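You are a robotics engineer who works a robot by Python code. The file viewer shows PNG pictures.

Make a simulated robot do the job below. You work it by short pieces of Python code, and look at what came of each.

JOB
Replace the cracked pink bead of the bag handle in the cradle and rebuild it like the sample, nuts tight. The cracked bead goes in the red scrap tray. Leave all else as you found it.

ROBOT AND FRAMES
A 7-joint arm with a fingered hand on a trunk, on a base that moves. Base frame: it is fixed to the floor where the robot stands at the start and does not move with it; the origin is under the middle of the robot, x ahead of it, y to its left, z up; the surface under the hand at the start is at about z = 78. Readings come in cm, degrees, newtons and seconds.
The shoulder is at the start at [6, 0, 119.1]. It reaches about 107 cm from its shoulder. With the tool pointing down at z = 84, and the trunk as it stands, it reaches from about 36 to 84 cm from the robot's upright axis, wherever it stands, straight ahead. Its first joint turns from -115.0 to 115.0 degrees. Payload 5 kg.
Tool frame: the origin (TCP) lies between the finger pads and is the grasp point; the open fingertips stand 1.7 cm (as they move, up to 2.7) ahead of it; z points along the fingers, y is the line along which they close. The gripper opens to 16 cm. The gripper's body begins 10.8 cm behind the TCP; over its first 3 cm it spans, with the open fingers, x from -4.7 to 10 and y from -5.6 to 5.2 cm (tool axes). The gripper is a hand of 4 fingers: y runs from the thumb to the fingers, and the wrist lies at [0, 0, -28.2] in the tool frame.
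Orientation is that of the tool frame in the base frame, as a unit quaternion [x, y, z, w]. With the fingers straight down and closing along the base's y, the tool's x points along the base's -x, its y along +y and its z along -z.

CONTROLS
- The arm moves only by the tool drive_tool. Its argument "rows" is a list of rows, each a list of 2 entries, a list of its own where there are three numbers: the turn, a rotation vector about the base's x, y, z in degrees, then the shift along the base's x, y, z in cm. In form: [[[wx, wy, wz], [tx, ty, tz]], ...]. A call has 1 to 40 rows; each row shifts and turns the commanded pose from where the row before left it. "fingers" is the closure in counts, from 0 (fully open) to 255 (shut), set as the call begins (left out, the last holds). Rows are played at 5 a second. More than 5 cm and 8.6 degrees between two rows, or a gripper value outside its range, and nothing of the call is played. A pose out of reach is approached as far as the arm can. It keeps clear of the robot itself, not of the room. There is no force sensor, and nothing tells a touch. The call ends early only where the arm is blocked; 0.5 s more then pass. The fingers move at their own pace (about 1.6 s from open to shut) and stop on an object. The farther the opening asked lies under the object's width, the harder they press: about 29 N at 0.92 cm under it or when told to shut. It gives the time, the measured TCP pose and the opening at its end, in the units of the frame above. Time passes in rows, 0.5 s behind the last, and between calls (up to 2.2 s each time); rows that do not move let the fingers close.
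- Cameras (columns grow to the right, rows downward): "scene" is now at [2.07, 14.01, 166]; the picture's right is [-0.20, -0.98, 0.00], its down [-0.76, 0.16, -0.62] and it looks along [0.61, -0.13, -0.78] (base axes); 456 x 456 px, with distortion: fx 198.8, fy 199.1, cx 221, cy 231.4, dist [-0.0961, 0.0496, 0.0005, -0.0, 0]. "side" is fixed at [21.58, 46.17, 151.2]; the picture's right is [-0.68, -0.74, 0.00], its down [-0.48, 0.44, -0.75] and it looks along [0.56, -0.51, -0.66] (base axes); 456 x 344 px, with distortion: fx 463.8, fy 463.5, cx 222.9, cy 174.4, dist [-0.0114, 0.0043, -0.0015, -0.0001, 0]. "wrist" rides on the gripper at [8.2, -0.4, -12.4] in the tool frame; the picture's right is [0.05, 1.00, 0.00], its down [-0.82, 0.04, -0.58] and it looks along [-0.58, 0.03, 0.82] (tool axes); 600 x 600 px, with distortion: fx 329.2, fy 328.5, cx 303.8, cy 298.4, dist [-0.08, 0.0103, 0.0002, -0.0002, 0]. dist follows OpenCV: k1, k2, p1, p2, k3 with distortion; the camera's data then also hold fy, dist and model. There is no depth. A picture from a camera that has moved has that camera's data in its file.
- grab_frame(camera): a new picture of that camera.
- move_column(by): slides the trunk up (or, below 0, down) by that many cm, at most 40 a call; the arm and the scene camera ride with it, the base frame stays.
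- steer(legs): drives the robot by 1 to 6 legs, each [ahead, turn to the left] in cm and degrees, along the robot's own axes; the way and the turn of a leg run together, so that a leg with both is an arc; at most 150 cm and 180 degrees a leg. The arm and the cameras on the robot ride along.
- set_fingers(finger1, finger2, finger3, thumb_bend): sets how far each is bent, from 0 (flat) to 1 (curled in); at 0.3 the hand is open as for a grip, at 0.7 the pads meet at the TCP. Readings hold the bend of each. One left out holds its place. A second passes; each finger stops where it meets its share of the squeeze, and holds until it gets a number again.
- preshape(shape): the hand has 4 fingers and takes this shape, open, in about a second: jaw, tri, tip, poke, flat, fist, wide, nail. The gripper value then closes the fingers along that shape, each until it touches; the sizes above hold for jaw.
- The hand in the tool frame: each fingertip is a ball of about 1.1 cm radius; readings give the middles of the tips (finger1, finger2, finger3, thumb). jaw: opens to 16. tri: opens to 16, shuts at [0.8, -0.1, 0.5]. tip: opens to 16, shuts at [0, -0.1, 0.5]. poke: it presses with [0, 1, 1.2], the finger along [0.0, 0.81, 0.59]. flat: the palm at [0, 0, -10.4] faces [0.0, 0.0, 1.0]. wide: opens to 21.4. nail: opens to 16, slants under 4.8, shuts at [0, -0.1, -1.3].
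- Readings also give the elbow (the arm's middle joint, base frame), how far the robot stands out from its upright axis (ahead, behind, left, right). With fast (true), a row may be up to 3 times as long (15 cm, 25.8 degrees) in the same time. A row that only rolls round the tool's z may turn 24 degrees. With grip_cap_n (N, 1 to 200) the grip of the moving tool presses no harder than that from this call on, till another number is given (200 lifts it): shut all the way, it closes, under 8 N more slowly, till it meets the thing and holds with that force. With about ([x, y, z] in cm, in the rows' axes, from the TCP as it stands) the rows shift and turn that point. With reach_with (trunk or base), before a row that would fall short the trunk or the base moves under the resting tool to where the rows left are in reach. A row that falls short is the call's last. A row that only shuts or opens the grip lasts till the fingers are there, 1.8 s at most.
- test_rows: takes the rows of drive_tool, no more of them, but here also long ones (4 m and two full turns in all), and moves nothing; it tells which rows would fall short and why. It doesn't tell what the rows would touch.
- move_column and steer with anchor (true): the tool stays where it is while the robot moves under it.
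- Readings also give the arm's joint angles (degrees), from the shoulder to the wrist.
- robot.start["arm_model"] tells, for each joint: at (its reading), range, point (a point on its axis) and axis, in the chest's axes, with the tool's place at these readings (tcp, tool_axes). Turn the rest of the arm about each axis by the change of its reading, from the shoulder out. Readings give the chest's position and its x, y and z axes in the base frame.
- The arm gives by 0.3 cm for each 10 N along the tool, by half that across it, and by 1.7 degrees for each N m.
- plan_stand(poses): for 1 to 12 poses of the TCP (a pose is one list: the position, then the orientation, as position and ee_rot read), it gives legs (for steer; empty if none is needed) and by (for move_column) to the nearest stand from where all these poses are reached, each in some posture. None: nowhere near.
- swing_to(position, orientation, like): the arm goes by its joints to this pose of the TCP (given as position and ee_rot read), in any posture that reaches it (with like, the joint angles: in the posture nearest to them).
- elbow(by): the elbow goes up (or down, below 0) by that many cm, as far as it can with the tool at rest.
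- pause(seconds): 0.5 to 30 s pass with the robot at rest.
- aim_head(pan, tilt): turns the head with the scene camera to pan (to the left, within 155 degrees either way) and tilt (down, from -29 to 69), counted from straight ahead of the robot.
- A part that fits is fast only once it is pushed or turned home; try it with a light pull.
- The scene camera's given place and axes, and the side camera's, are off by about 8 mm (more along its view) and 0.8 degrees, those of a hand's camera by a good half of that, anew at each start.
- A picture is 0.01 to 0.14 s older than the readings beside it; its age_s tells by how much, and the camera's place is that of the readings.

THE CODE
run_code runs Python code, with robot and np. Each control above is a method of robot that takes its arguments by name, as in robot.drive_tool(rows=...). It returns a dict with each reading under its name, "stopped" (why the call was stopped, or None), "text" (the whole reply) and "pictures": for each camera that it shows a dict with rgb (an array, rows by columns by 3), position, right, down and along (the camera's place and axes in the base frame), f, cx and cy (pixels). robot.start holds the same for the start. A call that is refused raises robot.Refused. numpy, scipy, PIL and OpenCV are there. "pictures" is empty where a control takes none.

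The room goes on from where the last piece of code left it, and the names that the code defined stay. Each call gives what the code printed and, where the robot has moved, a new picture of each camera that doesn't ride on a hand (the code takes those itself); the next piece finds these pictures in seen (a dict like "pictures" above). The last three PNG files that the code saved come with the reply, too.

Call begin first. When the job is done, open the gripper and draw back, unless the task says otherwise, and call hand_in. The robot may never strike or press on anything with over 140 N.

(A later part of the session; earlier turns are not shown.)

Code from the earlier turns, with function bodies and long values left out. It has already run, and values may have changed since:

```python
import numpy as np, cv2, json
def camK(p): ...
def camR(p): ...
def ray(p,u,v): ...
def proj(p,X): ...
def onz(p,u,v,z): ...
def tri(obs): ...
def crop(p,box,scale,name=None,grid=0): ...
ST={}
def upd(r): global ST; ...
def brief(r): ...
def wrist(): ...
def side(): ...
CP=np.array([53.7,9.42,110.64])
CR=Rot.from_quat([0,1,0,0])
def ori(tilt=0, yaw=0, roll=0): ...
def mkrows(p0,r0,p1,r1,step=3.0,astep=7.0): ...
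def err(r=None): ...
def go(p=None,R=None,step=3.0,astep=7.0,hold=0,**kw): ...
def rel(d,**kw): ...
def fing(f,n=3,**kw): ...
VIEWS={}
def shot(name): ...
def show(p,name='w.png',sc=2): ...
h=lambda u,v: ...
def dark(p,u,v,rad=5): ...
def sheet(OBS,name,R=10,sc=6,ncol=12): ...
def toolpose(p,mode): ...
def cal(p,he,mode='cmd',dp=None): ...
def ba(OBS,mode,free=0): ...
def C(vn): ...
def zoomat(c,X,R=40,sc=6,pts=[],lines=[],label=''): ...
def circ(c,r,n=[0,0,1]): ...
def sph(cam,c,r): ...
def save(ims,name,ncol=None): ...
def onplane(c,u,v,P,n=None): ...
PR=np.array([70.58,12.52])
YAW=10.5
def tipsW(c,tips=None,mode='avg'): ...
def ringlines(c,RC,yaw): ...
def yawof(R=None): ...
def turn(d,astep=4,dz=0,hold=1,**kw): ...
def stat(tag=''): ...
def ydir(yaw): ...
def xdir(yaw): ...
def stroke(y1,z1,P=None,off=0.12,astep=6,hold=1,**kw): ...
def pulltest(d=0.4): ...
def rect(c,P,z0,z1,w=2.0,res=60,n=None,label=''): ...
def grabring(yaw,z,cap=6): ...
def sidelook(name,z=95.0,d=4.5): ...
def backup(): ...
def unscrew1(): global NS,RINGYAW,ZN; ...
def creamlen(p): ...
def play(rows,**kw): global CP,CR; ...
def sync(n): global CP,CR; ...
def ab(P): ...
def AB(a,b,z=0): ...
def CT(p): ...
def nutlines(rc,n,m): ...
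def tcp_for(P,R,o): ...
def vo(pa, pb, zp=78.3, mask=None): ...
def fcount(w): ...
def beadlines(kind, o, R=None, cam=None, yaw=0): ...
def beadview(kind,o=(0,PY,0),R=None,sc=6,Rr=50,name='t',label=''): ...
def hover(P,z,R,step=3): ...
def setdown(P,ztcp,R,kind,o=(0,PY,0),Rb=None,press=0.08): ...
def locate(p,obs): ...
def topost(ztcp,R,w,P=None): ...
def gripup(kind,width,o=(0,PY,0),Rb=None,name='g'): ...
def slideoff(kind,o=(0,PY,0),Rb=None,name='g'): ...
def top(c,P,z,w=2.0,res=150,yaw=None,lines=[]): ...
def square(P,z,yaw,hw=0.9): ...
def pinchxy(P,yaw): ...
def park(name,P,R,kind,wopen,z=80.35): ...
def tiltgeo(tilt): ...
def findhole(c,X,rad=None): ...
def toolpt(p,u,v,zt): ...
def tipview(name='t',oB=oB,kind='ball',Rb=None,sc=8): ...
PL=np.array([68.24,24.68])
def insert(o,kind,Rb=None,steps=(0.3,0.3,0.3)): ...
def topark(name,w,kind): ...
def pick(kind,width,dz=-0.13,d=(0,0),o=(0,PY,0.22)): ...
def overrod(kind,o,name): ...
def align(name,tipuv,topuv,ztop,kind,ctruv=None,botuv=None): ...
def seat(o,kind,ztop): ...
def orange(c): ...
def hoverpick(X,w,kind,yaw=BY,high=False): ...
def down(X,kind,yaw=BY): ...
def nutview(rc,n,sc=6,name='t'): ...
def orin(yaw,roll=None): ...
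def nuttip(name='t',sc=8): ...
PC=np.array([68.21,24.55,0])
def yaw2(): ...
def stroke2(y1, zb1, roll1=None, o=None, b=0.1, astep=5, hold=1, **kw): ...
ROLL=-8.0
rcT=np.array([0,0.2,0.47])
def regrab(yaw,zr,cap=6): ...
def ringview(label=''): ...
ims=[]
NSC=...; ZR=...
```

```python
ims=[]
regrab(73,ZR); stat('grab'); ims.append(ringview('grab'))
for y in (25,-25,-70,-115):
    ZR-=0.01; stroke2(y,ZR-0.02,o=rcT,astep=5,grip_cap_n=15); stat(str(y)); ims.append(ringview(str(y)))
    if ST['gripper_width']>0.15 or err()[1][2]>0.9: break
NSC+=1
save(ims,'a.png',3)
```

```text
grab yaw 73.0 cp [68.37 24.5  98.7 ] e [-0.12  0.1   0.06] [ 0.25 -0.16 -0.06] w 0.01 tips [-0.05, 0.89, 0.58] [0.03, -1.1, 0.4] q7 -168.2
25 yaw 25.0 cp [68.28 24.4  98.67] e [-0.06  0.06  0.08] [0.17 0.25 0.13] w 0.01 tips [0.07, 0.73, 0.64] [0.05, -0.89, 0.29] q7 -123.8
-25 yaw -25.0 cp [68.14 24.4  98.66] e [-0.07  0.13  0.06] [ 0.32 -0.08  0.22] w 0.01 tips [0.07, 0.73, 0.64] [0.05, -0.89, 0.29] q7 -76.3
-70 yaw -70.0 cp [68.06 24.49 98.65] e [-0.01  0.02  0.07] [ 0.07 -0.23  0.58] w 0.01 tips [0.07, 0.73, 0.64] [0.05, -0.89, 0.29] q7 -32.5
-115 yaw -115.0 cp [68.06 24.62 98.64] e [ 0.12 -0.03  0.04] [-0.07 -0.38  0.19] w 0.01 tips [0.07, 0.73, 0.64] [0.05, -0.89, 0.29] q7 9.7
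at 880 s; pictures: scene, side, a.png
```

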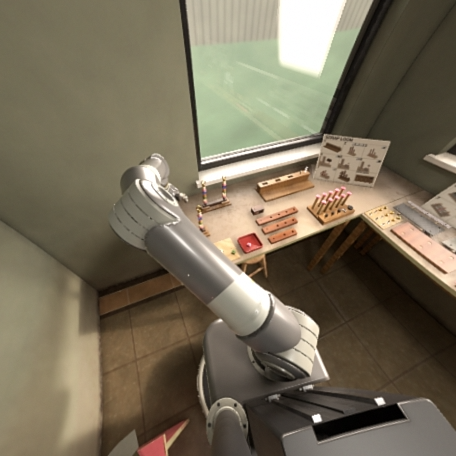

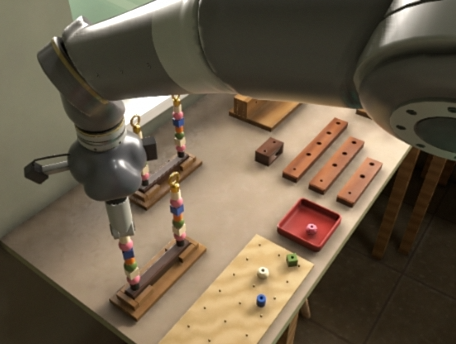

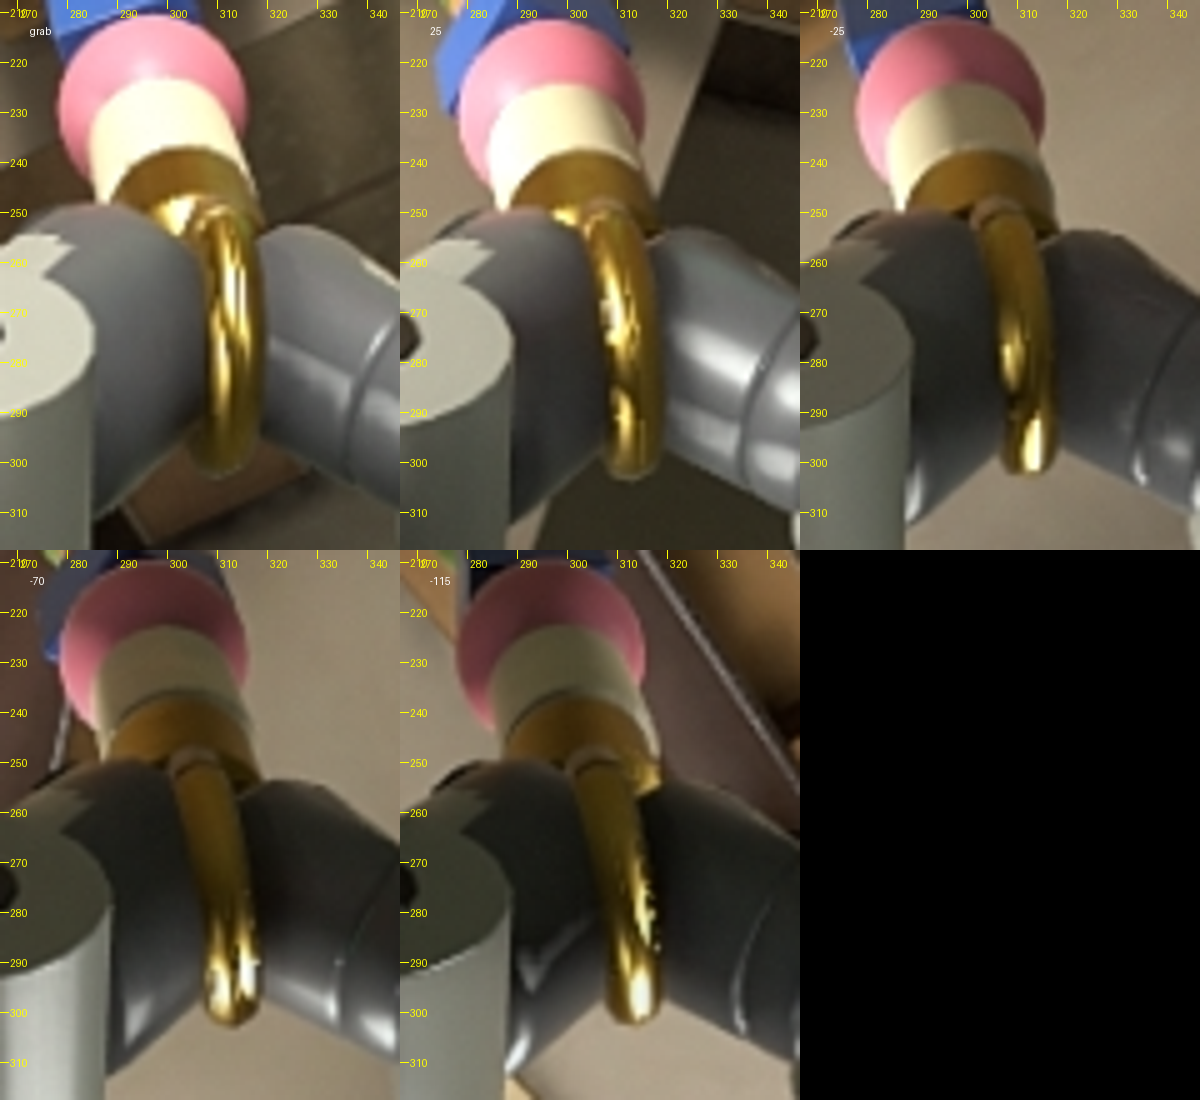

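```python
fing(fcount(3.6),n=4); rel([0,0,4.6],step=1.6)
stroke2(YAW,(CP+CR.apply(rcT))[2],roll1=0,o=rcT,astep=8.2,hold=1); shot('z1')
c=sidelook('z2',95.0,5.4); stat()
save([rect(C(v),P,82,100.5,res=60,label=v) for v,P in [('v4',[68.33,24.62]),('z2',PL),('z2',PR)]],'a.png'); show(c,'b.png',1.5)
save([zoomat(C('z1'),[*PL,91],(50,70),7)],'c.png')
```

```text
yaw 10.5 cp [62.93 23.69 95.  ] e [-0.04  0.01  0.13] [-0.19  0.1   0.02] w 3.59 tips [-0.03, 2.76, 0.58] [-0.04, -2.98, 0.44] q7 -60.4
at 890 s; pictures: scene, side, a.png, b.png, c.png
```

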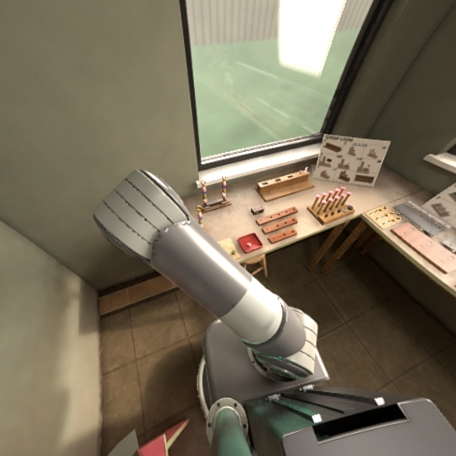

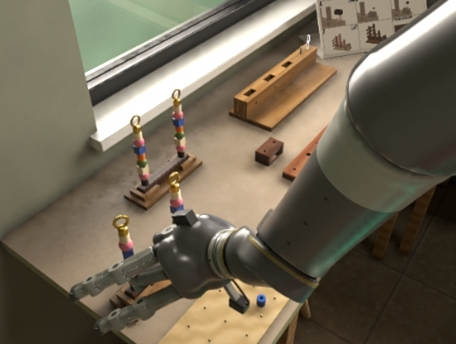

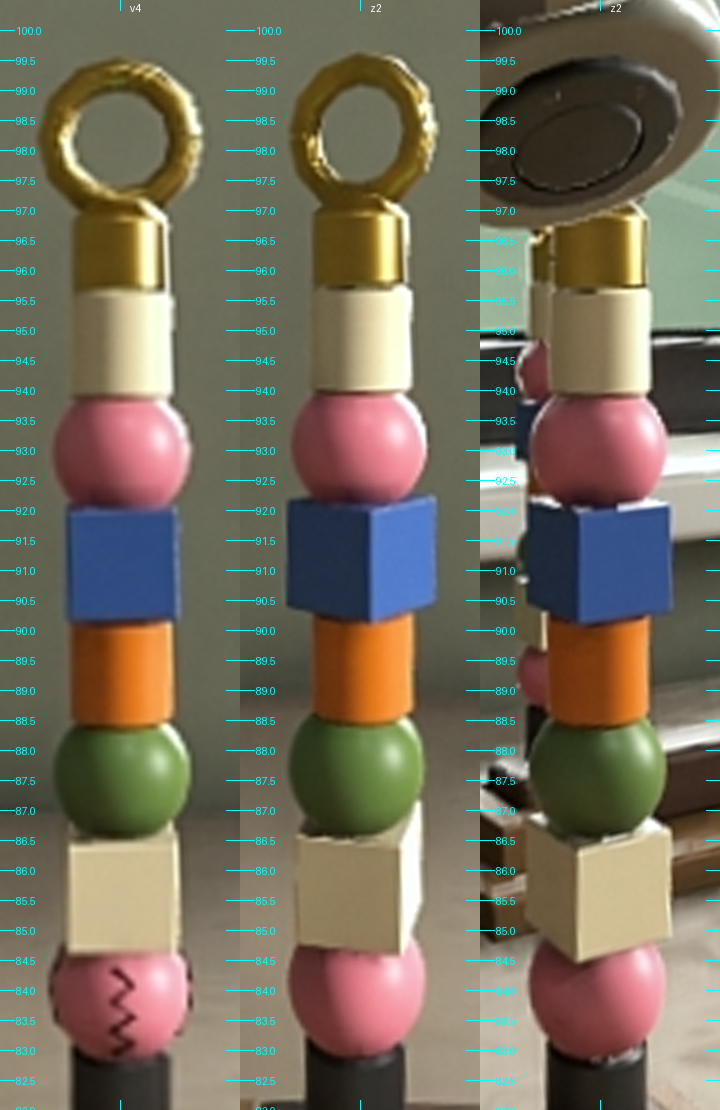

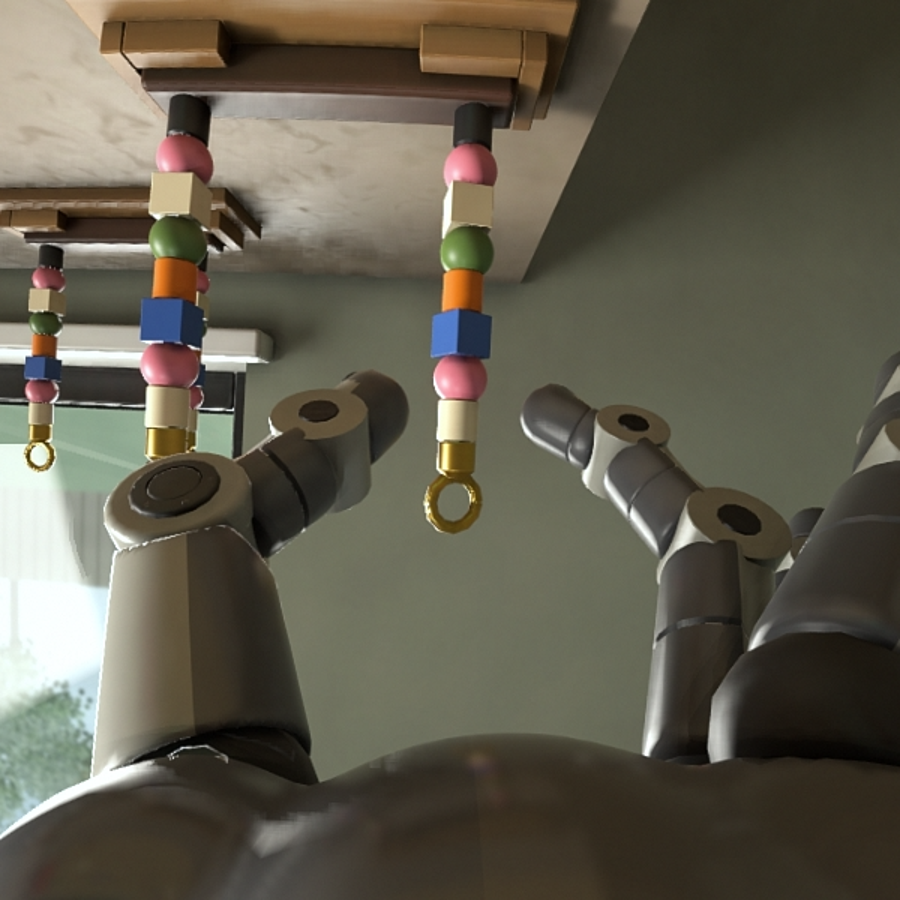

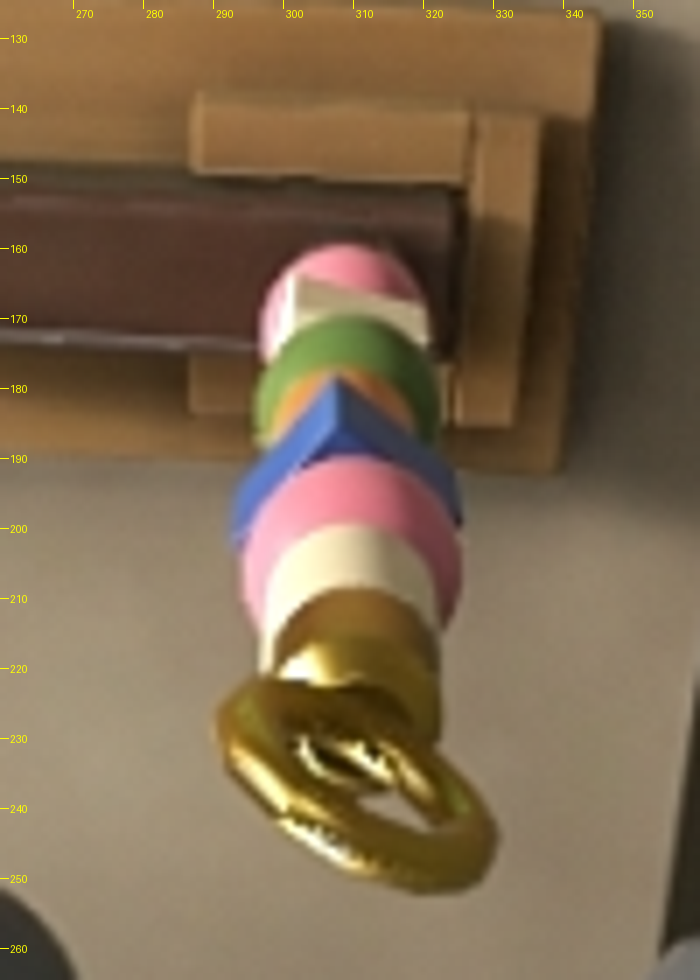

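```python
import inspect
shot('z3'); c=C('z3')
from PIL import Image
Image.fromarray(c['rgb'] if isinstance(c,dict) else c.rgb).resize((900,900)).save('a.png')
r=robot.grab_frame(camera='side'); Image.fromarray(r['pictures']['side']['rgb']).resize((1368,1032)).save('b.png')
```

```text
at 890 s; pictures: a.png, b.png
```

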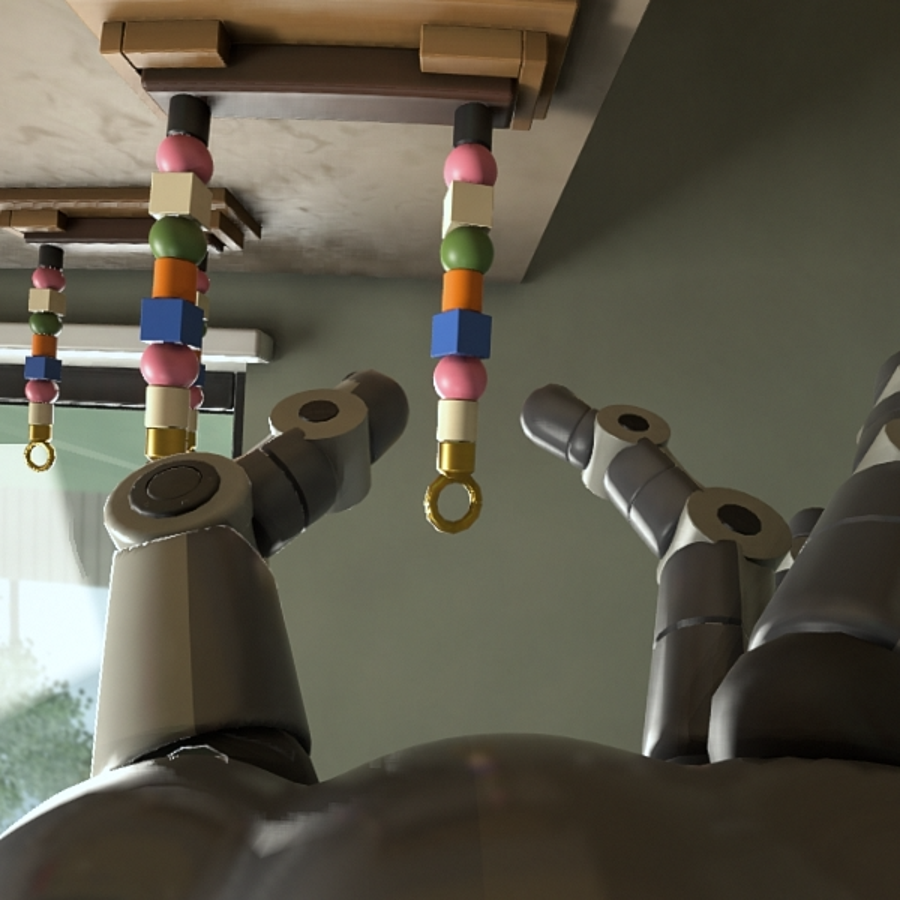

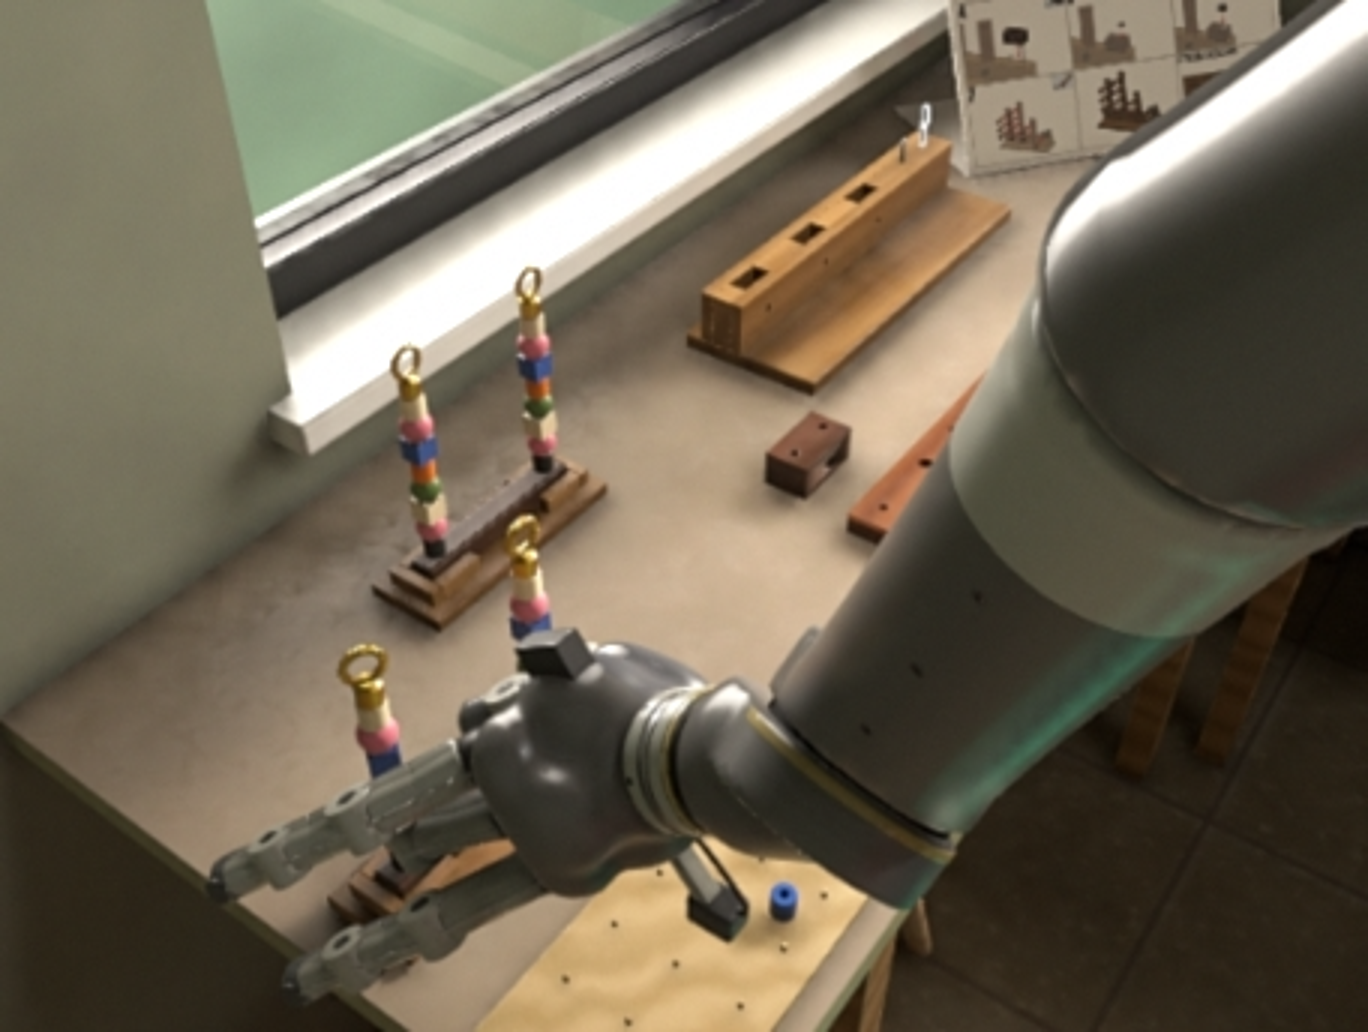

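```python
backup(); stat('up')
go([PL[0],PL[1],101.5],hold=0)
print(yaw2())
y0=yaw2(); zc=(CP+CR.apply(rcT))[2]
stroke2(72,zc,roll1=ROLL,o=rcT,astep=8.2,hold=0)
Tq=tcp_for(PC+0.1*ydir(72)+[0,0,ZR],orin(72),rcT); go(Tq,orin(72),step=1.2,hold=1); stat('at')
ims=[ringview('open')]
fing(226,n=2,grip_cap_n=6); fing(255,n=5,grip_cap_n=6); stat('6N'); ims.append(ringview('6N'))
fing(255,n=3,grip_cap_n=20); stat('20N'); ims.append(ringview('20N'))
save(ims,'a.png')
```

```text
up yaw 10.5 cp [ 68.24  24.68 103.5 ] e [-0.04  0.15  0.12] [-0.23  0.09  0.29] w 3.59 tips [-0.03, 2.76, 0.58] [-0.04, -2.98, 0.44] q7 -106.1
10.49656709783612
at yaw 72.0 cp [68.37 24.5  98.66] e [0.04 0.03 0.11] [-0.04 -0.02 -0.03] w 3.59 tips [-0.03, 2.76, 0.58] [-0.04, -2.98, 0.44] q7 -167.1
6N yaw 72.0 cp [68.37 24.5  98.66] e [0.06 0.06 0.11] [-0.04 -0.02 -0.03] w 0.01 tips [-0.02, 0.85, 0.64] [0.03, -0.98, 0.44] q7 -167.1
20N yaw 72.0 cp [68.37 24.5  98.66] e [0.01 0.22 0.01] [-0.17  0.16  0.08] w 0.01 tips [-0.07, 0.75, 0.51] [0.03, -0.92, 0.32] q7 -167.3
at 902 s; pictures: scene, side, a.png
```

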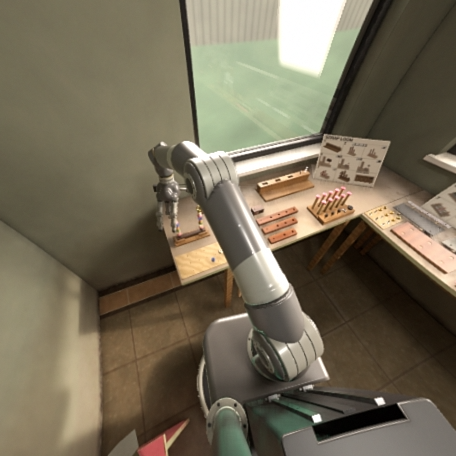

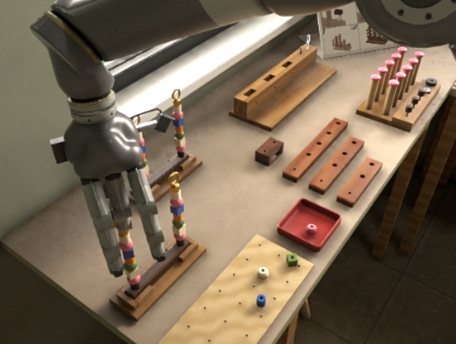

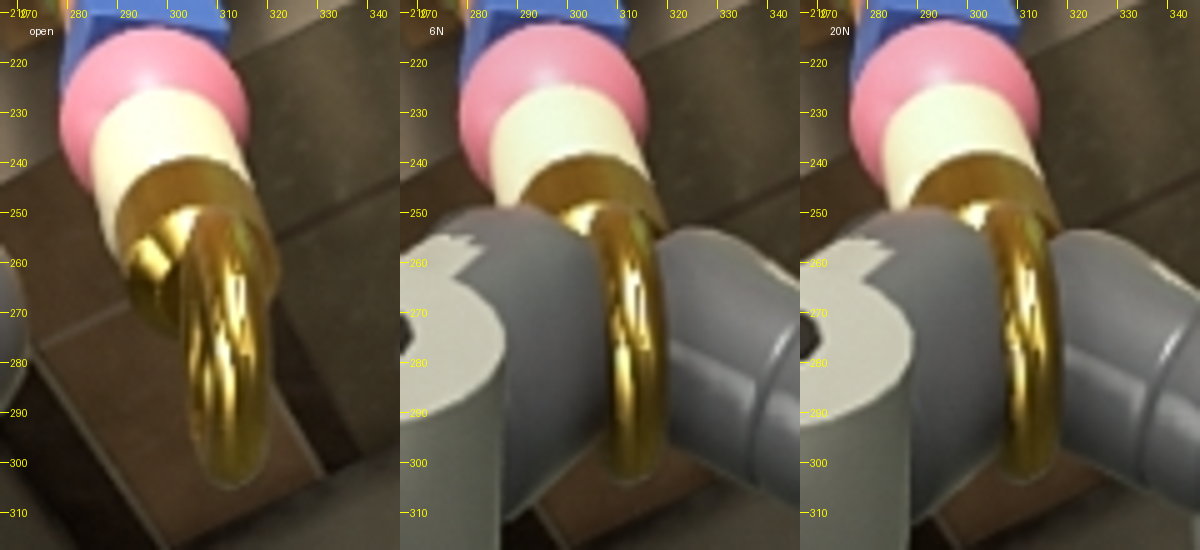

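```python
ims=[]; ks=[]
for y in (57,42,27,12):
    stroke2(y,ZR,o=rcT,astep=4,hold=1); stat(); ims.append(ringview('%d'%y)); ks.append(VIEWS['t'])
save(ims,'a.png')
Image.fromarray(ks[-1]['rgb']).resize((900,900)).save('b.png')
```

```text
yaw 57.0 cp [68.35 24.46 98.66] e [-0.01  0.21  0.03] [0.07 0.09 0.65] w 0.01 tips [-0.07, 0.75, 0.51] [0.03, -0.92, 0.32] q7 -153.9
 yaw 42.0 cp [68.32 24.43 98.66] e [-0.11  0.06  0.12] [0.12 0.01 0.53] w 0.01 tips [0.03, 0.67, 0.57] [0.02, -0.89, 0.36] q7 -139.8
 yaw 27.0 cp [68.29 24.4  98.66] e [0.05 0.15 0.11] [0.35 0.16 0.15] w 0.01 tips [0.0, 0.72, 0.55] [0.02, -0.89, 0.26] q7 -125.6
 yaw 12.0 cp [68.25 24.39 98.66] e [0.08 0.18 0.11] [0.18 0.08 0.32] w 0.01 tips [0.0, 0.72, 0.55] [0.02, -0.89, 0.26] q7 -112.4
at 907 s; pictures: scene, side, a.png, b.png
```

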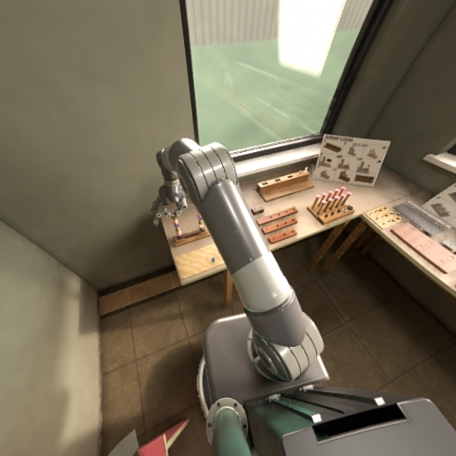

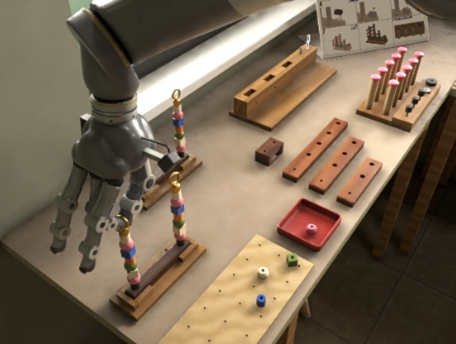

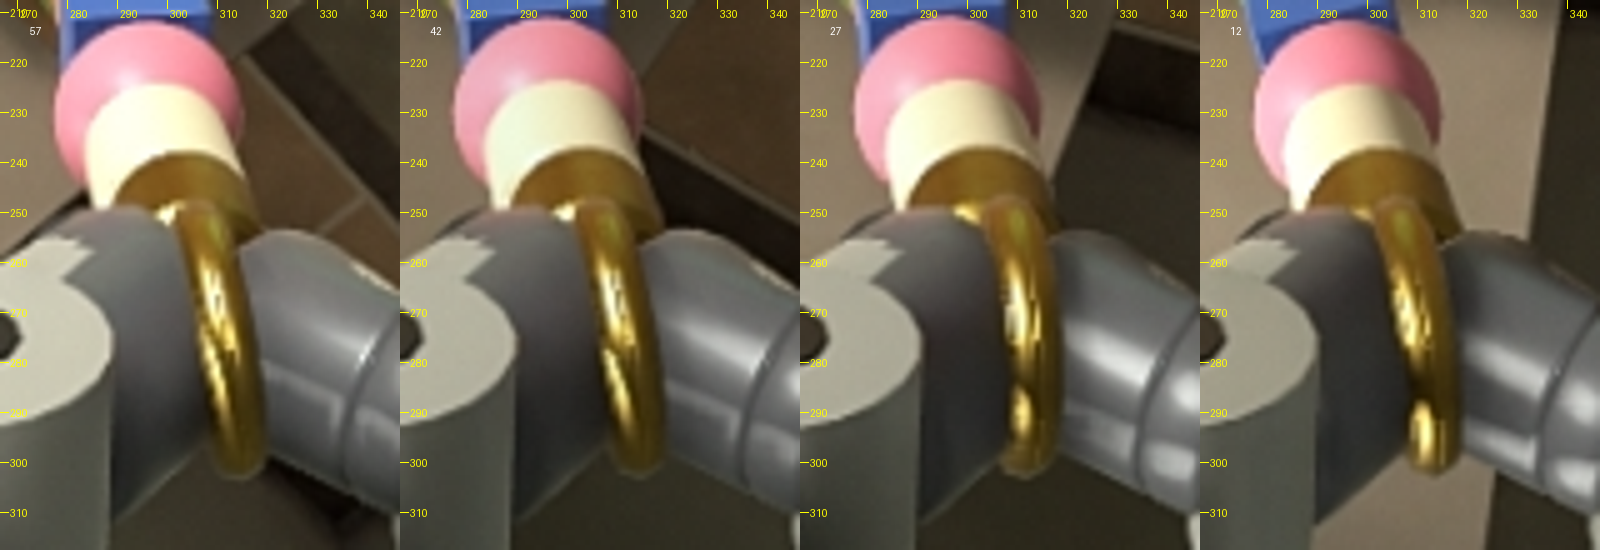

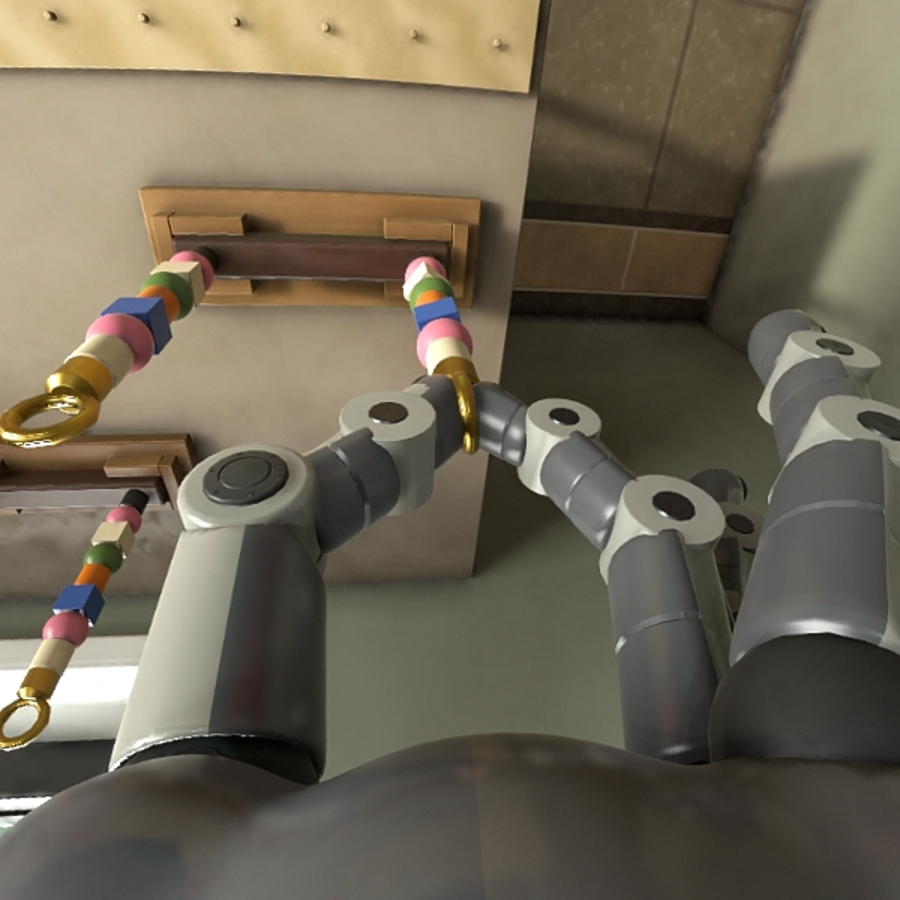

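```python
ims=[]; ks=[]
for y in (-3,-18,-33,-48):
    stroke2(y,ZR,o=rcT,astep=4,hold=1); stat(); ims.append(ringview('%d'%y)); ks.append(VIEWS['t'])
save(ims,'a.png')
Image.fromarray(ks[-1]['rgb']).resize((900,900)).save('b.png')
```

```text
yaw -3.0 cp [68.2  24.38 98.66] e [ 0.   -0.05 -0.01] [0.04 0.03 0.94] w 0.01 tips [0.06, 0.74, 0.62] [0.02, -0.89, 0.26] q7 -98.6
 yaw -18.0 cp [68.16 24.39 98.66] e [ 0.04 -0.07  0.01] [0.04 0.24 1.3 ] w 0.01 tips [0.04, 0.87, 0.61] [-0.08, -1.03, 0.4] q7 -84.3
 yaw -33.0 cp [68.12 24.41 98.66] e [0.   0.03 0.17] [-0.11 -0.32  1.23] w 0.01 tips [-0.03, 1.17, 0.7] [0.0, -1.24, 0.45] q7 -69.1
 yaw -48.0 cp [68.09 24.44 98.66] e [0.1  0.05 0.27] [ 0.1  -0.67  0.55] w 0.01 tips [0.06, 1.3, 0.82] [0.0, -1.24, 0.45] q7 -53.5
at 912 s; pictures: scene, side, a.png, b.png
```

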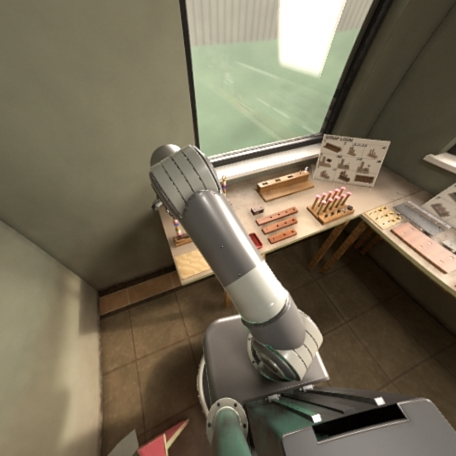

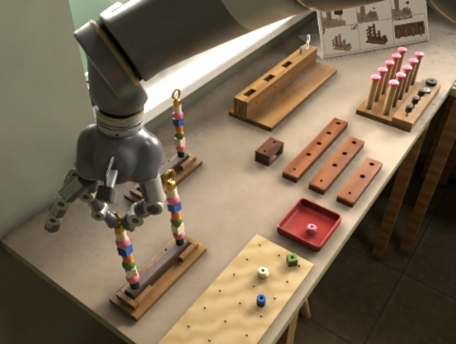

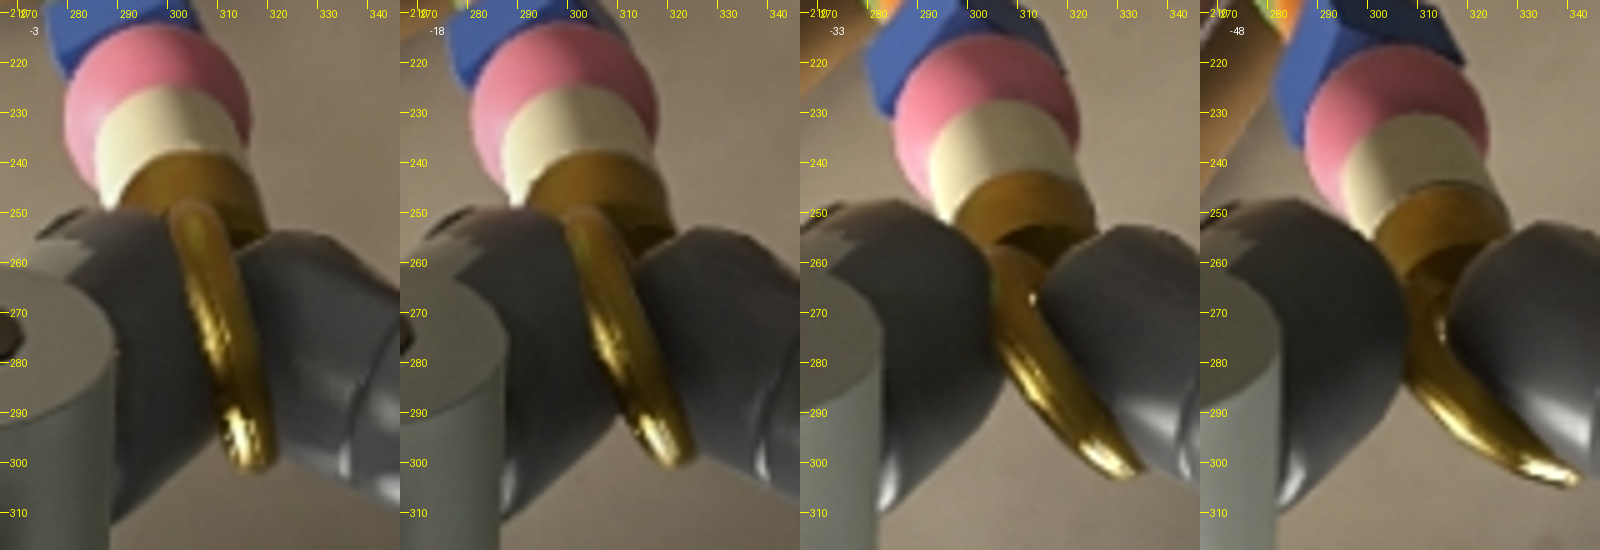

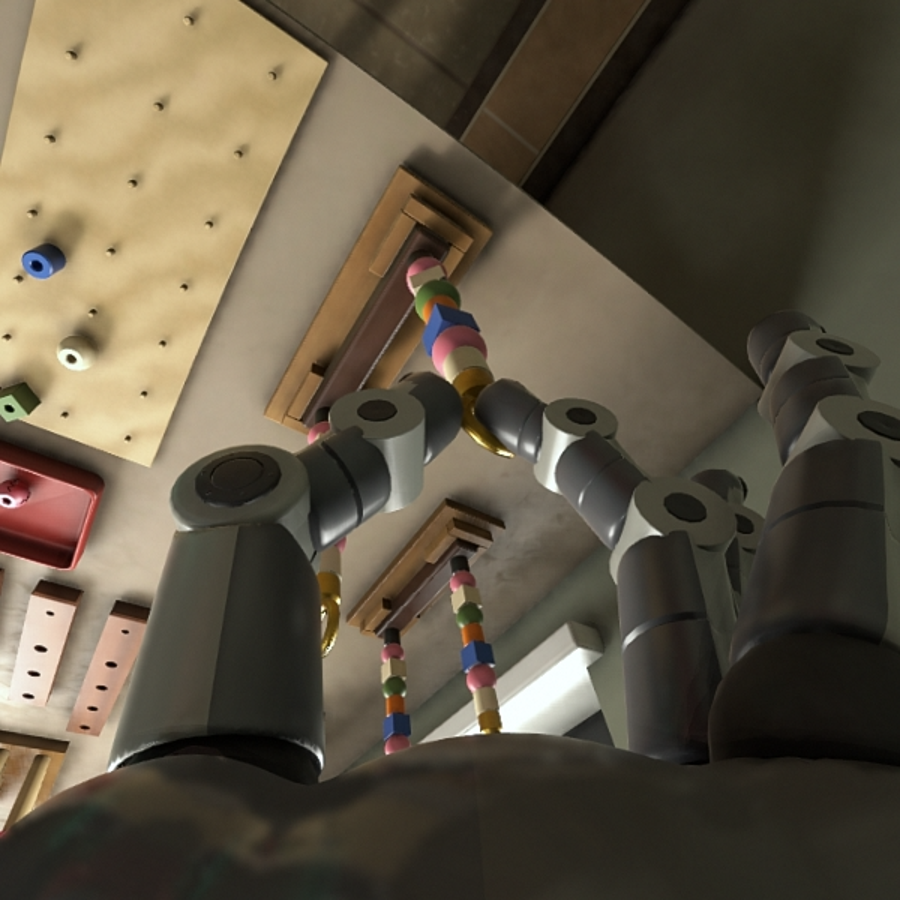

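```python
ims=[]
stroke2(-22,ZR,o=rcT,astep=4,hold=1); stat(); ims.append(ringview('-22'))
fing(255,n=2,grip_cap_n=6); stat(); ims.append(ringview('6N'))
fing(fcount(3.6),n=5,grip_cap_n=15); stat(); ims.append(ringview('open'))
save(ims,'a.png')
Image.fromarray(VIEWS['t']['rgb']).resize((900,900)).save('b.png')
```

```text
yaw -22.0 cp [68.15 24.4  98.66] e [0.14 0.11 0.19] [ 0.19 -0.56 -0.33] w 0.01 tips [0.06, 1.08, 0.68] [-0.03, -1.17, 0.4] q7 -78.6
 yaw -22.0 cp [68.15 24.4  98.66] e [0.13 0.07 0.19] [ 0.1  -0.43 -0.33] w 0.01 tips [0.06, 1.08, 0.68] [-0.03, -1.17, 0.4] q7 -78.6
 yaw -22.0 cp [68.15 24.4  98.66] e [ 0.1   0.09 -0.07] [-0.07 -0.08  0.16] w 3.64 tips [-0.12, 2.83, 0.6] [0.0, -3.14, 0.36] q7 -78.9
at 916 s; pictures: scene, side, a.png, b.png
```

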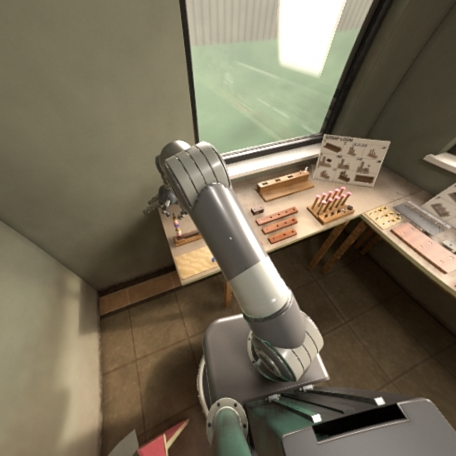

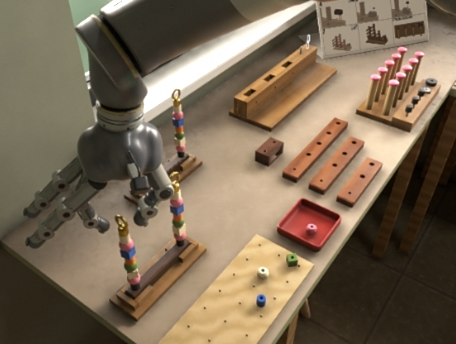

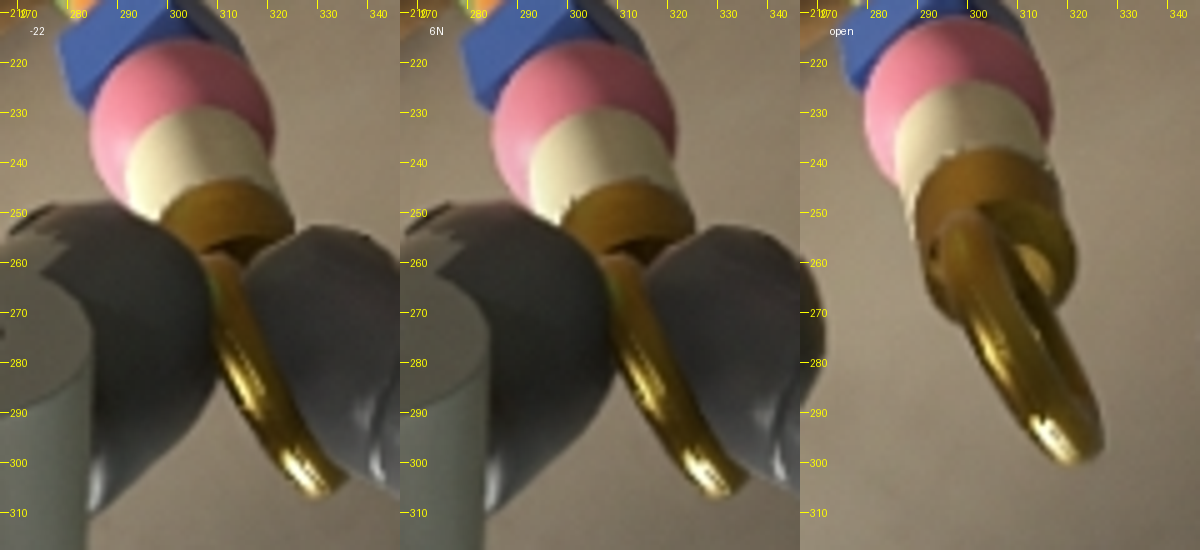

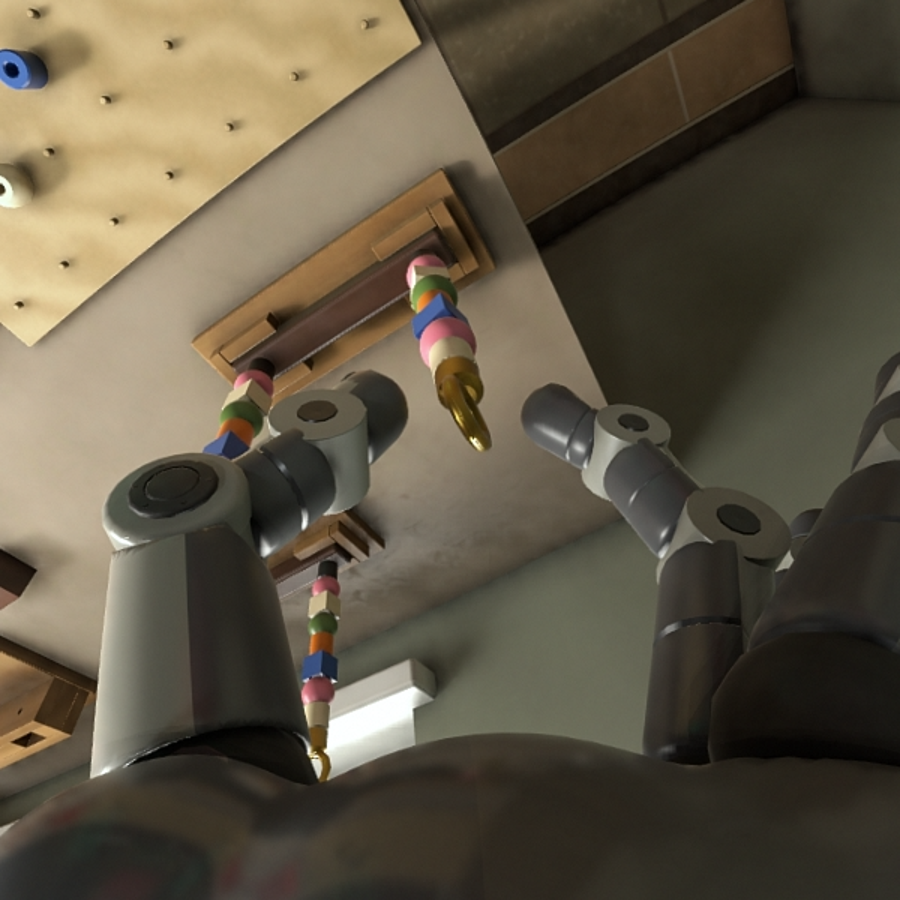

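```python
rel([0,0,3.2],step=1.6)
zc=(CP+CR.apply(rcT))[2]
stroke2(YAW,zc,roll1=0,o=rcT,astep=8.2,hold=0)
c=sidelook('z4',95.0,5.4)
print(list(VIEWS.keys()))
save([rect(c,PL,80,100.5,res=50,label='L'),rect(c,PR,80,100.5,res=50,label='R'),rect(C('z3'),PL,80,100.5,res=50,label='L before')],'a.png')
Image.fromarray(c['rgb']).resize((900,900)).save('b.png')
```

```text
['v1', 'v2', 'v3', 'v4', 'v5', 'v6', 'v7', 'v8', 'v9', 'v10', 'v0', 't', 'n1', 'n2', 'n3', 'n4', 'n5', 'n6', 'pa', 'pb', 'n7', 'n8', 'n9', 'h1', 'h2', 'nutdown', 'r1', 'r2', 'g7', 'park7', 'g6', 'park6', 'q5', 'g5', 'park_blue', 'g4', 'park_orange', 'g3', 'park_green', 'g2', 'park_cream_cube', 'g1', 'tr', 'tr2', 'k1', 'k2', 'k3', 'k4', 'k5', 'k6', 'k7', 'k8', 'm1', 'm2', 'm3', 'hv', 'k9', 'k10', 'k11', 'k12', 'k13', 'nv', 'nh', 's1', 's2', 'z1', 'z2', 'z3', 'z4']
at 923 s; pictures: scene, side, a.png, b.png
```

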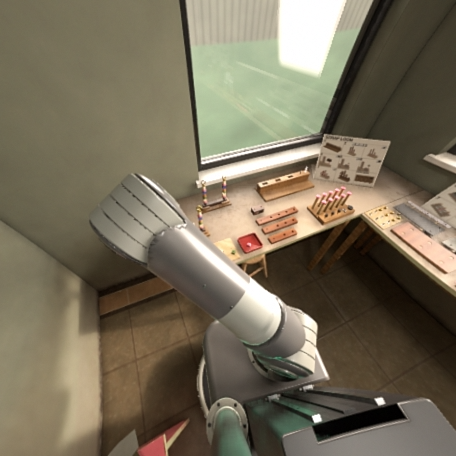

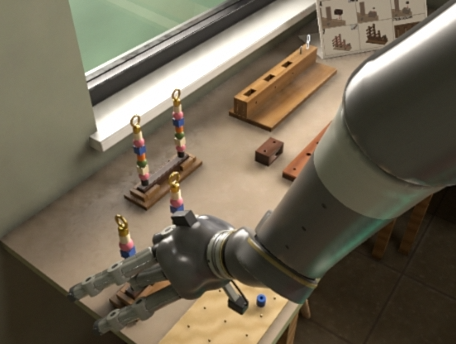

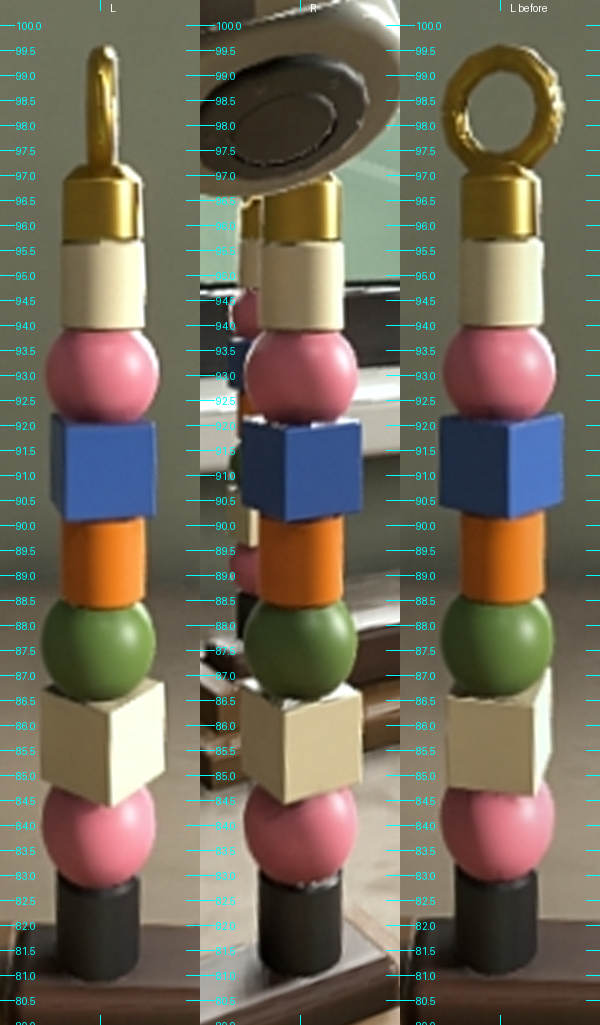

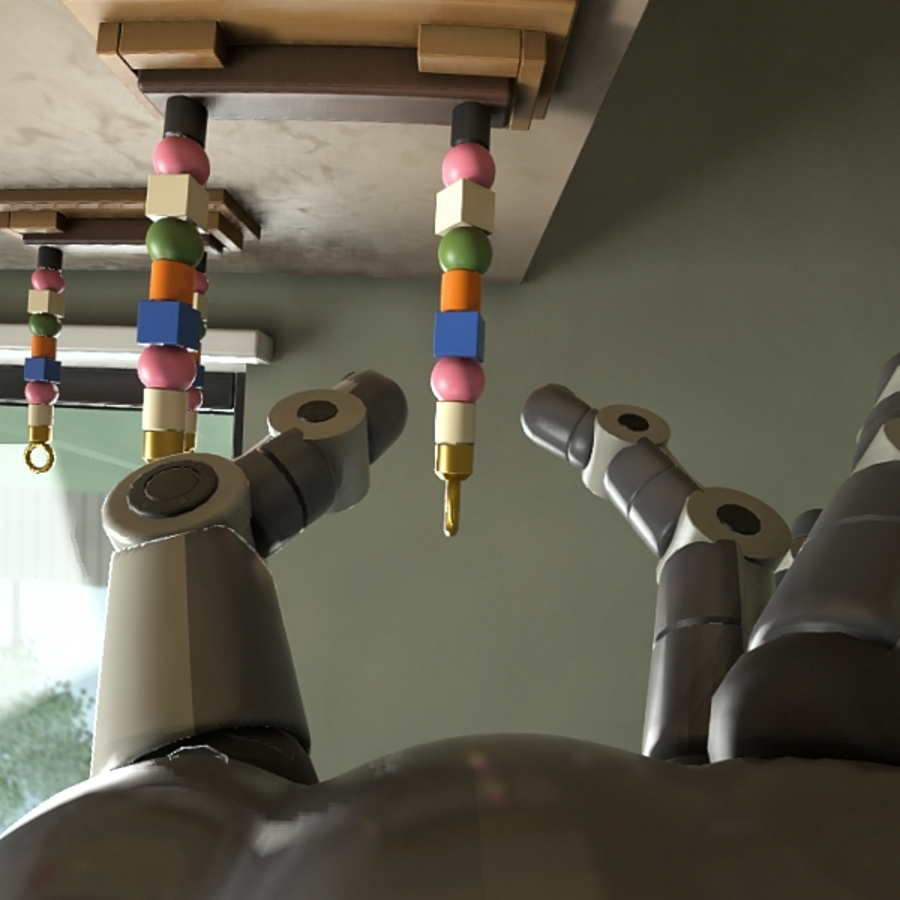

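```python
backup(); go([PL[0],PL[1],101.5],hold=0)
zc=(CP+CR.apply(rcT))[2]
stroke2(5,zc,roll1=ROLL,o=rcT,astep=8.2,hold=0)
Tq=tcp_for(PC+0.1*ydir(5)+[0,0,ZR],orin(5),rcT); go(Tq,orin(5),step=1.2,hold=1); stat('at')
ims=[ringview('open')]; v0=VIEWS['t']
fing(226,n=2,grip_cap_n=6); fing(255,n=5,grip_cap_n=6); fing(255,n=3,grip_cap_n=25); stat('25N'); ims.append(ringview('25N'))
for y in (-1,-7,-13):
    stroke2(y,ZR,o=rcT,astep=3,hold=1); stat(); ims.append(ringview('%d'%y))
save(ims,'a.png')
```

```text
at yaw 5.0 cp [68.23 24.38 98.66] e [0.09 0.16 0.06] [-0.19 -0.01 -0.06] w 3.64 tips [-0.12, 2.83, 0.6] [0.0, -3.14, 0.36] q7 -102.5
25N yaw 5.0 cp [68.23 24.38 98.66] e [0.06 0.12 0.05] [ 0.15 -0.    0.05] w 0.0 tips [-0.02, 0.66, 0.61] [0.03, -0.98, 0.39] q7 -102.8
 yaw -1.0 cp [68.21 24.38 98.66] e [-0.02  0.12  0.11] [ 0.26 -0.2   0.53] w 0.0 tips [-0.02, 0.66, 0.61] [0.0, -0.93, 0.43] q7 -97.4
 yaw -7.0 cp [68.19 24.38 98.66] e [-0.03  0.1   0.11] [0.28 0.08 0.69] w 0.0 tips [-0.02, 0.66, 0.61] [0.07, -0.94, 0.43] q7 -91.8
 yaw -13.0 cp [68.18 24.39 98.66] e [0.02 0.07 0.11] [-0.14  0.15  1.15] w 0.0 tips [-0.02, 0.85, 0.55] [0.07, -0.94, 0.43] q7 -86.1
at 935 s; pictures: scene, side, a.png
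```

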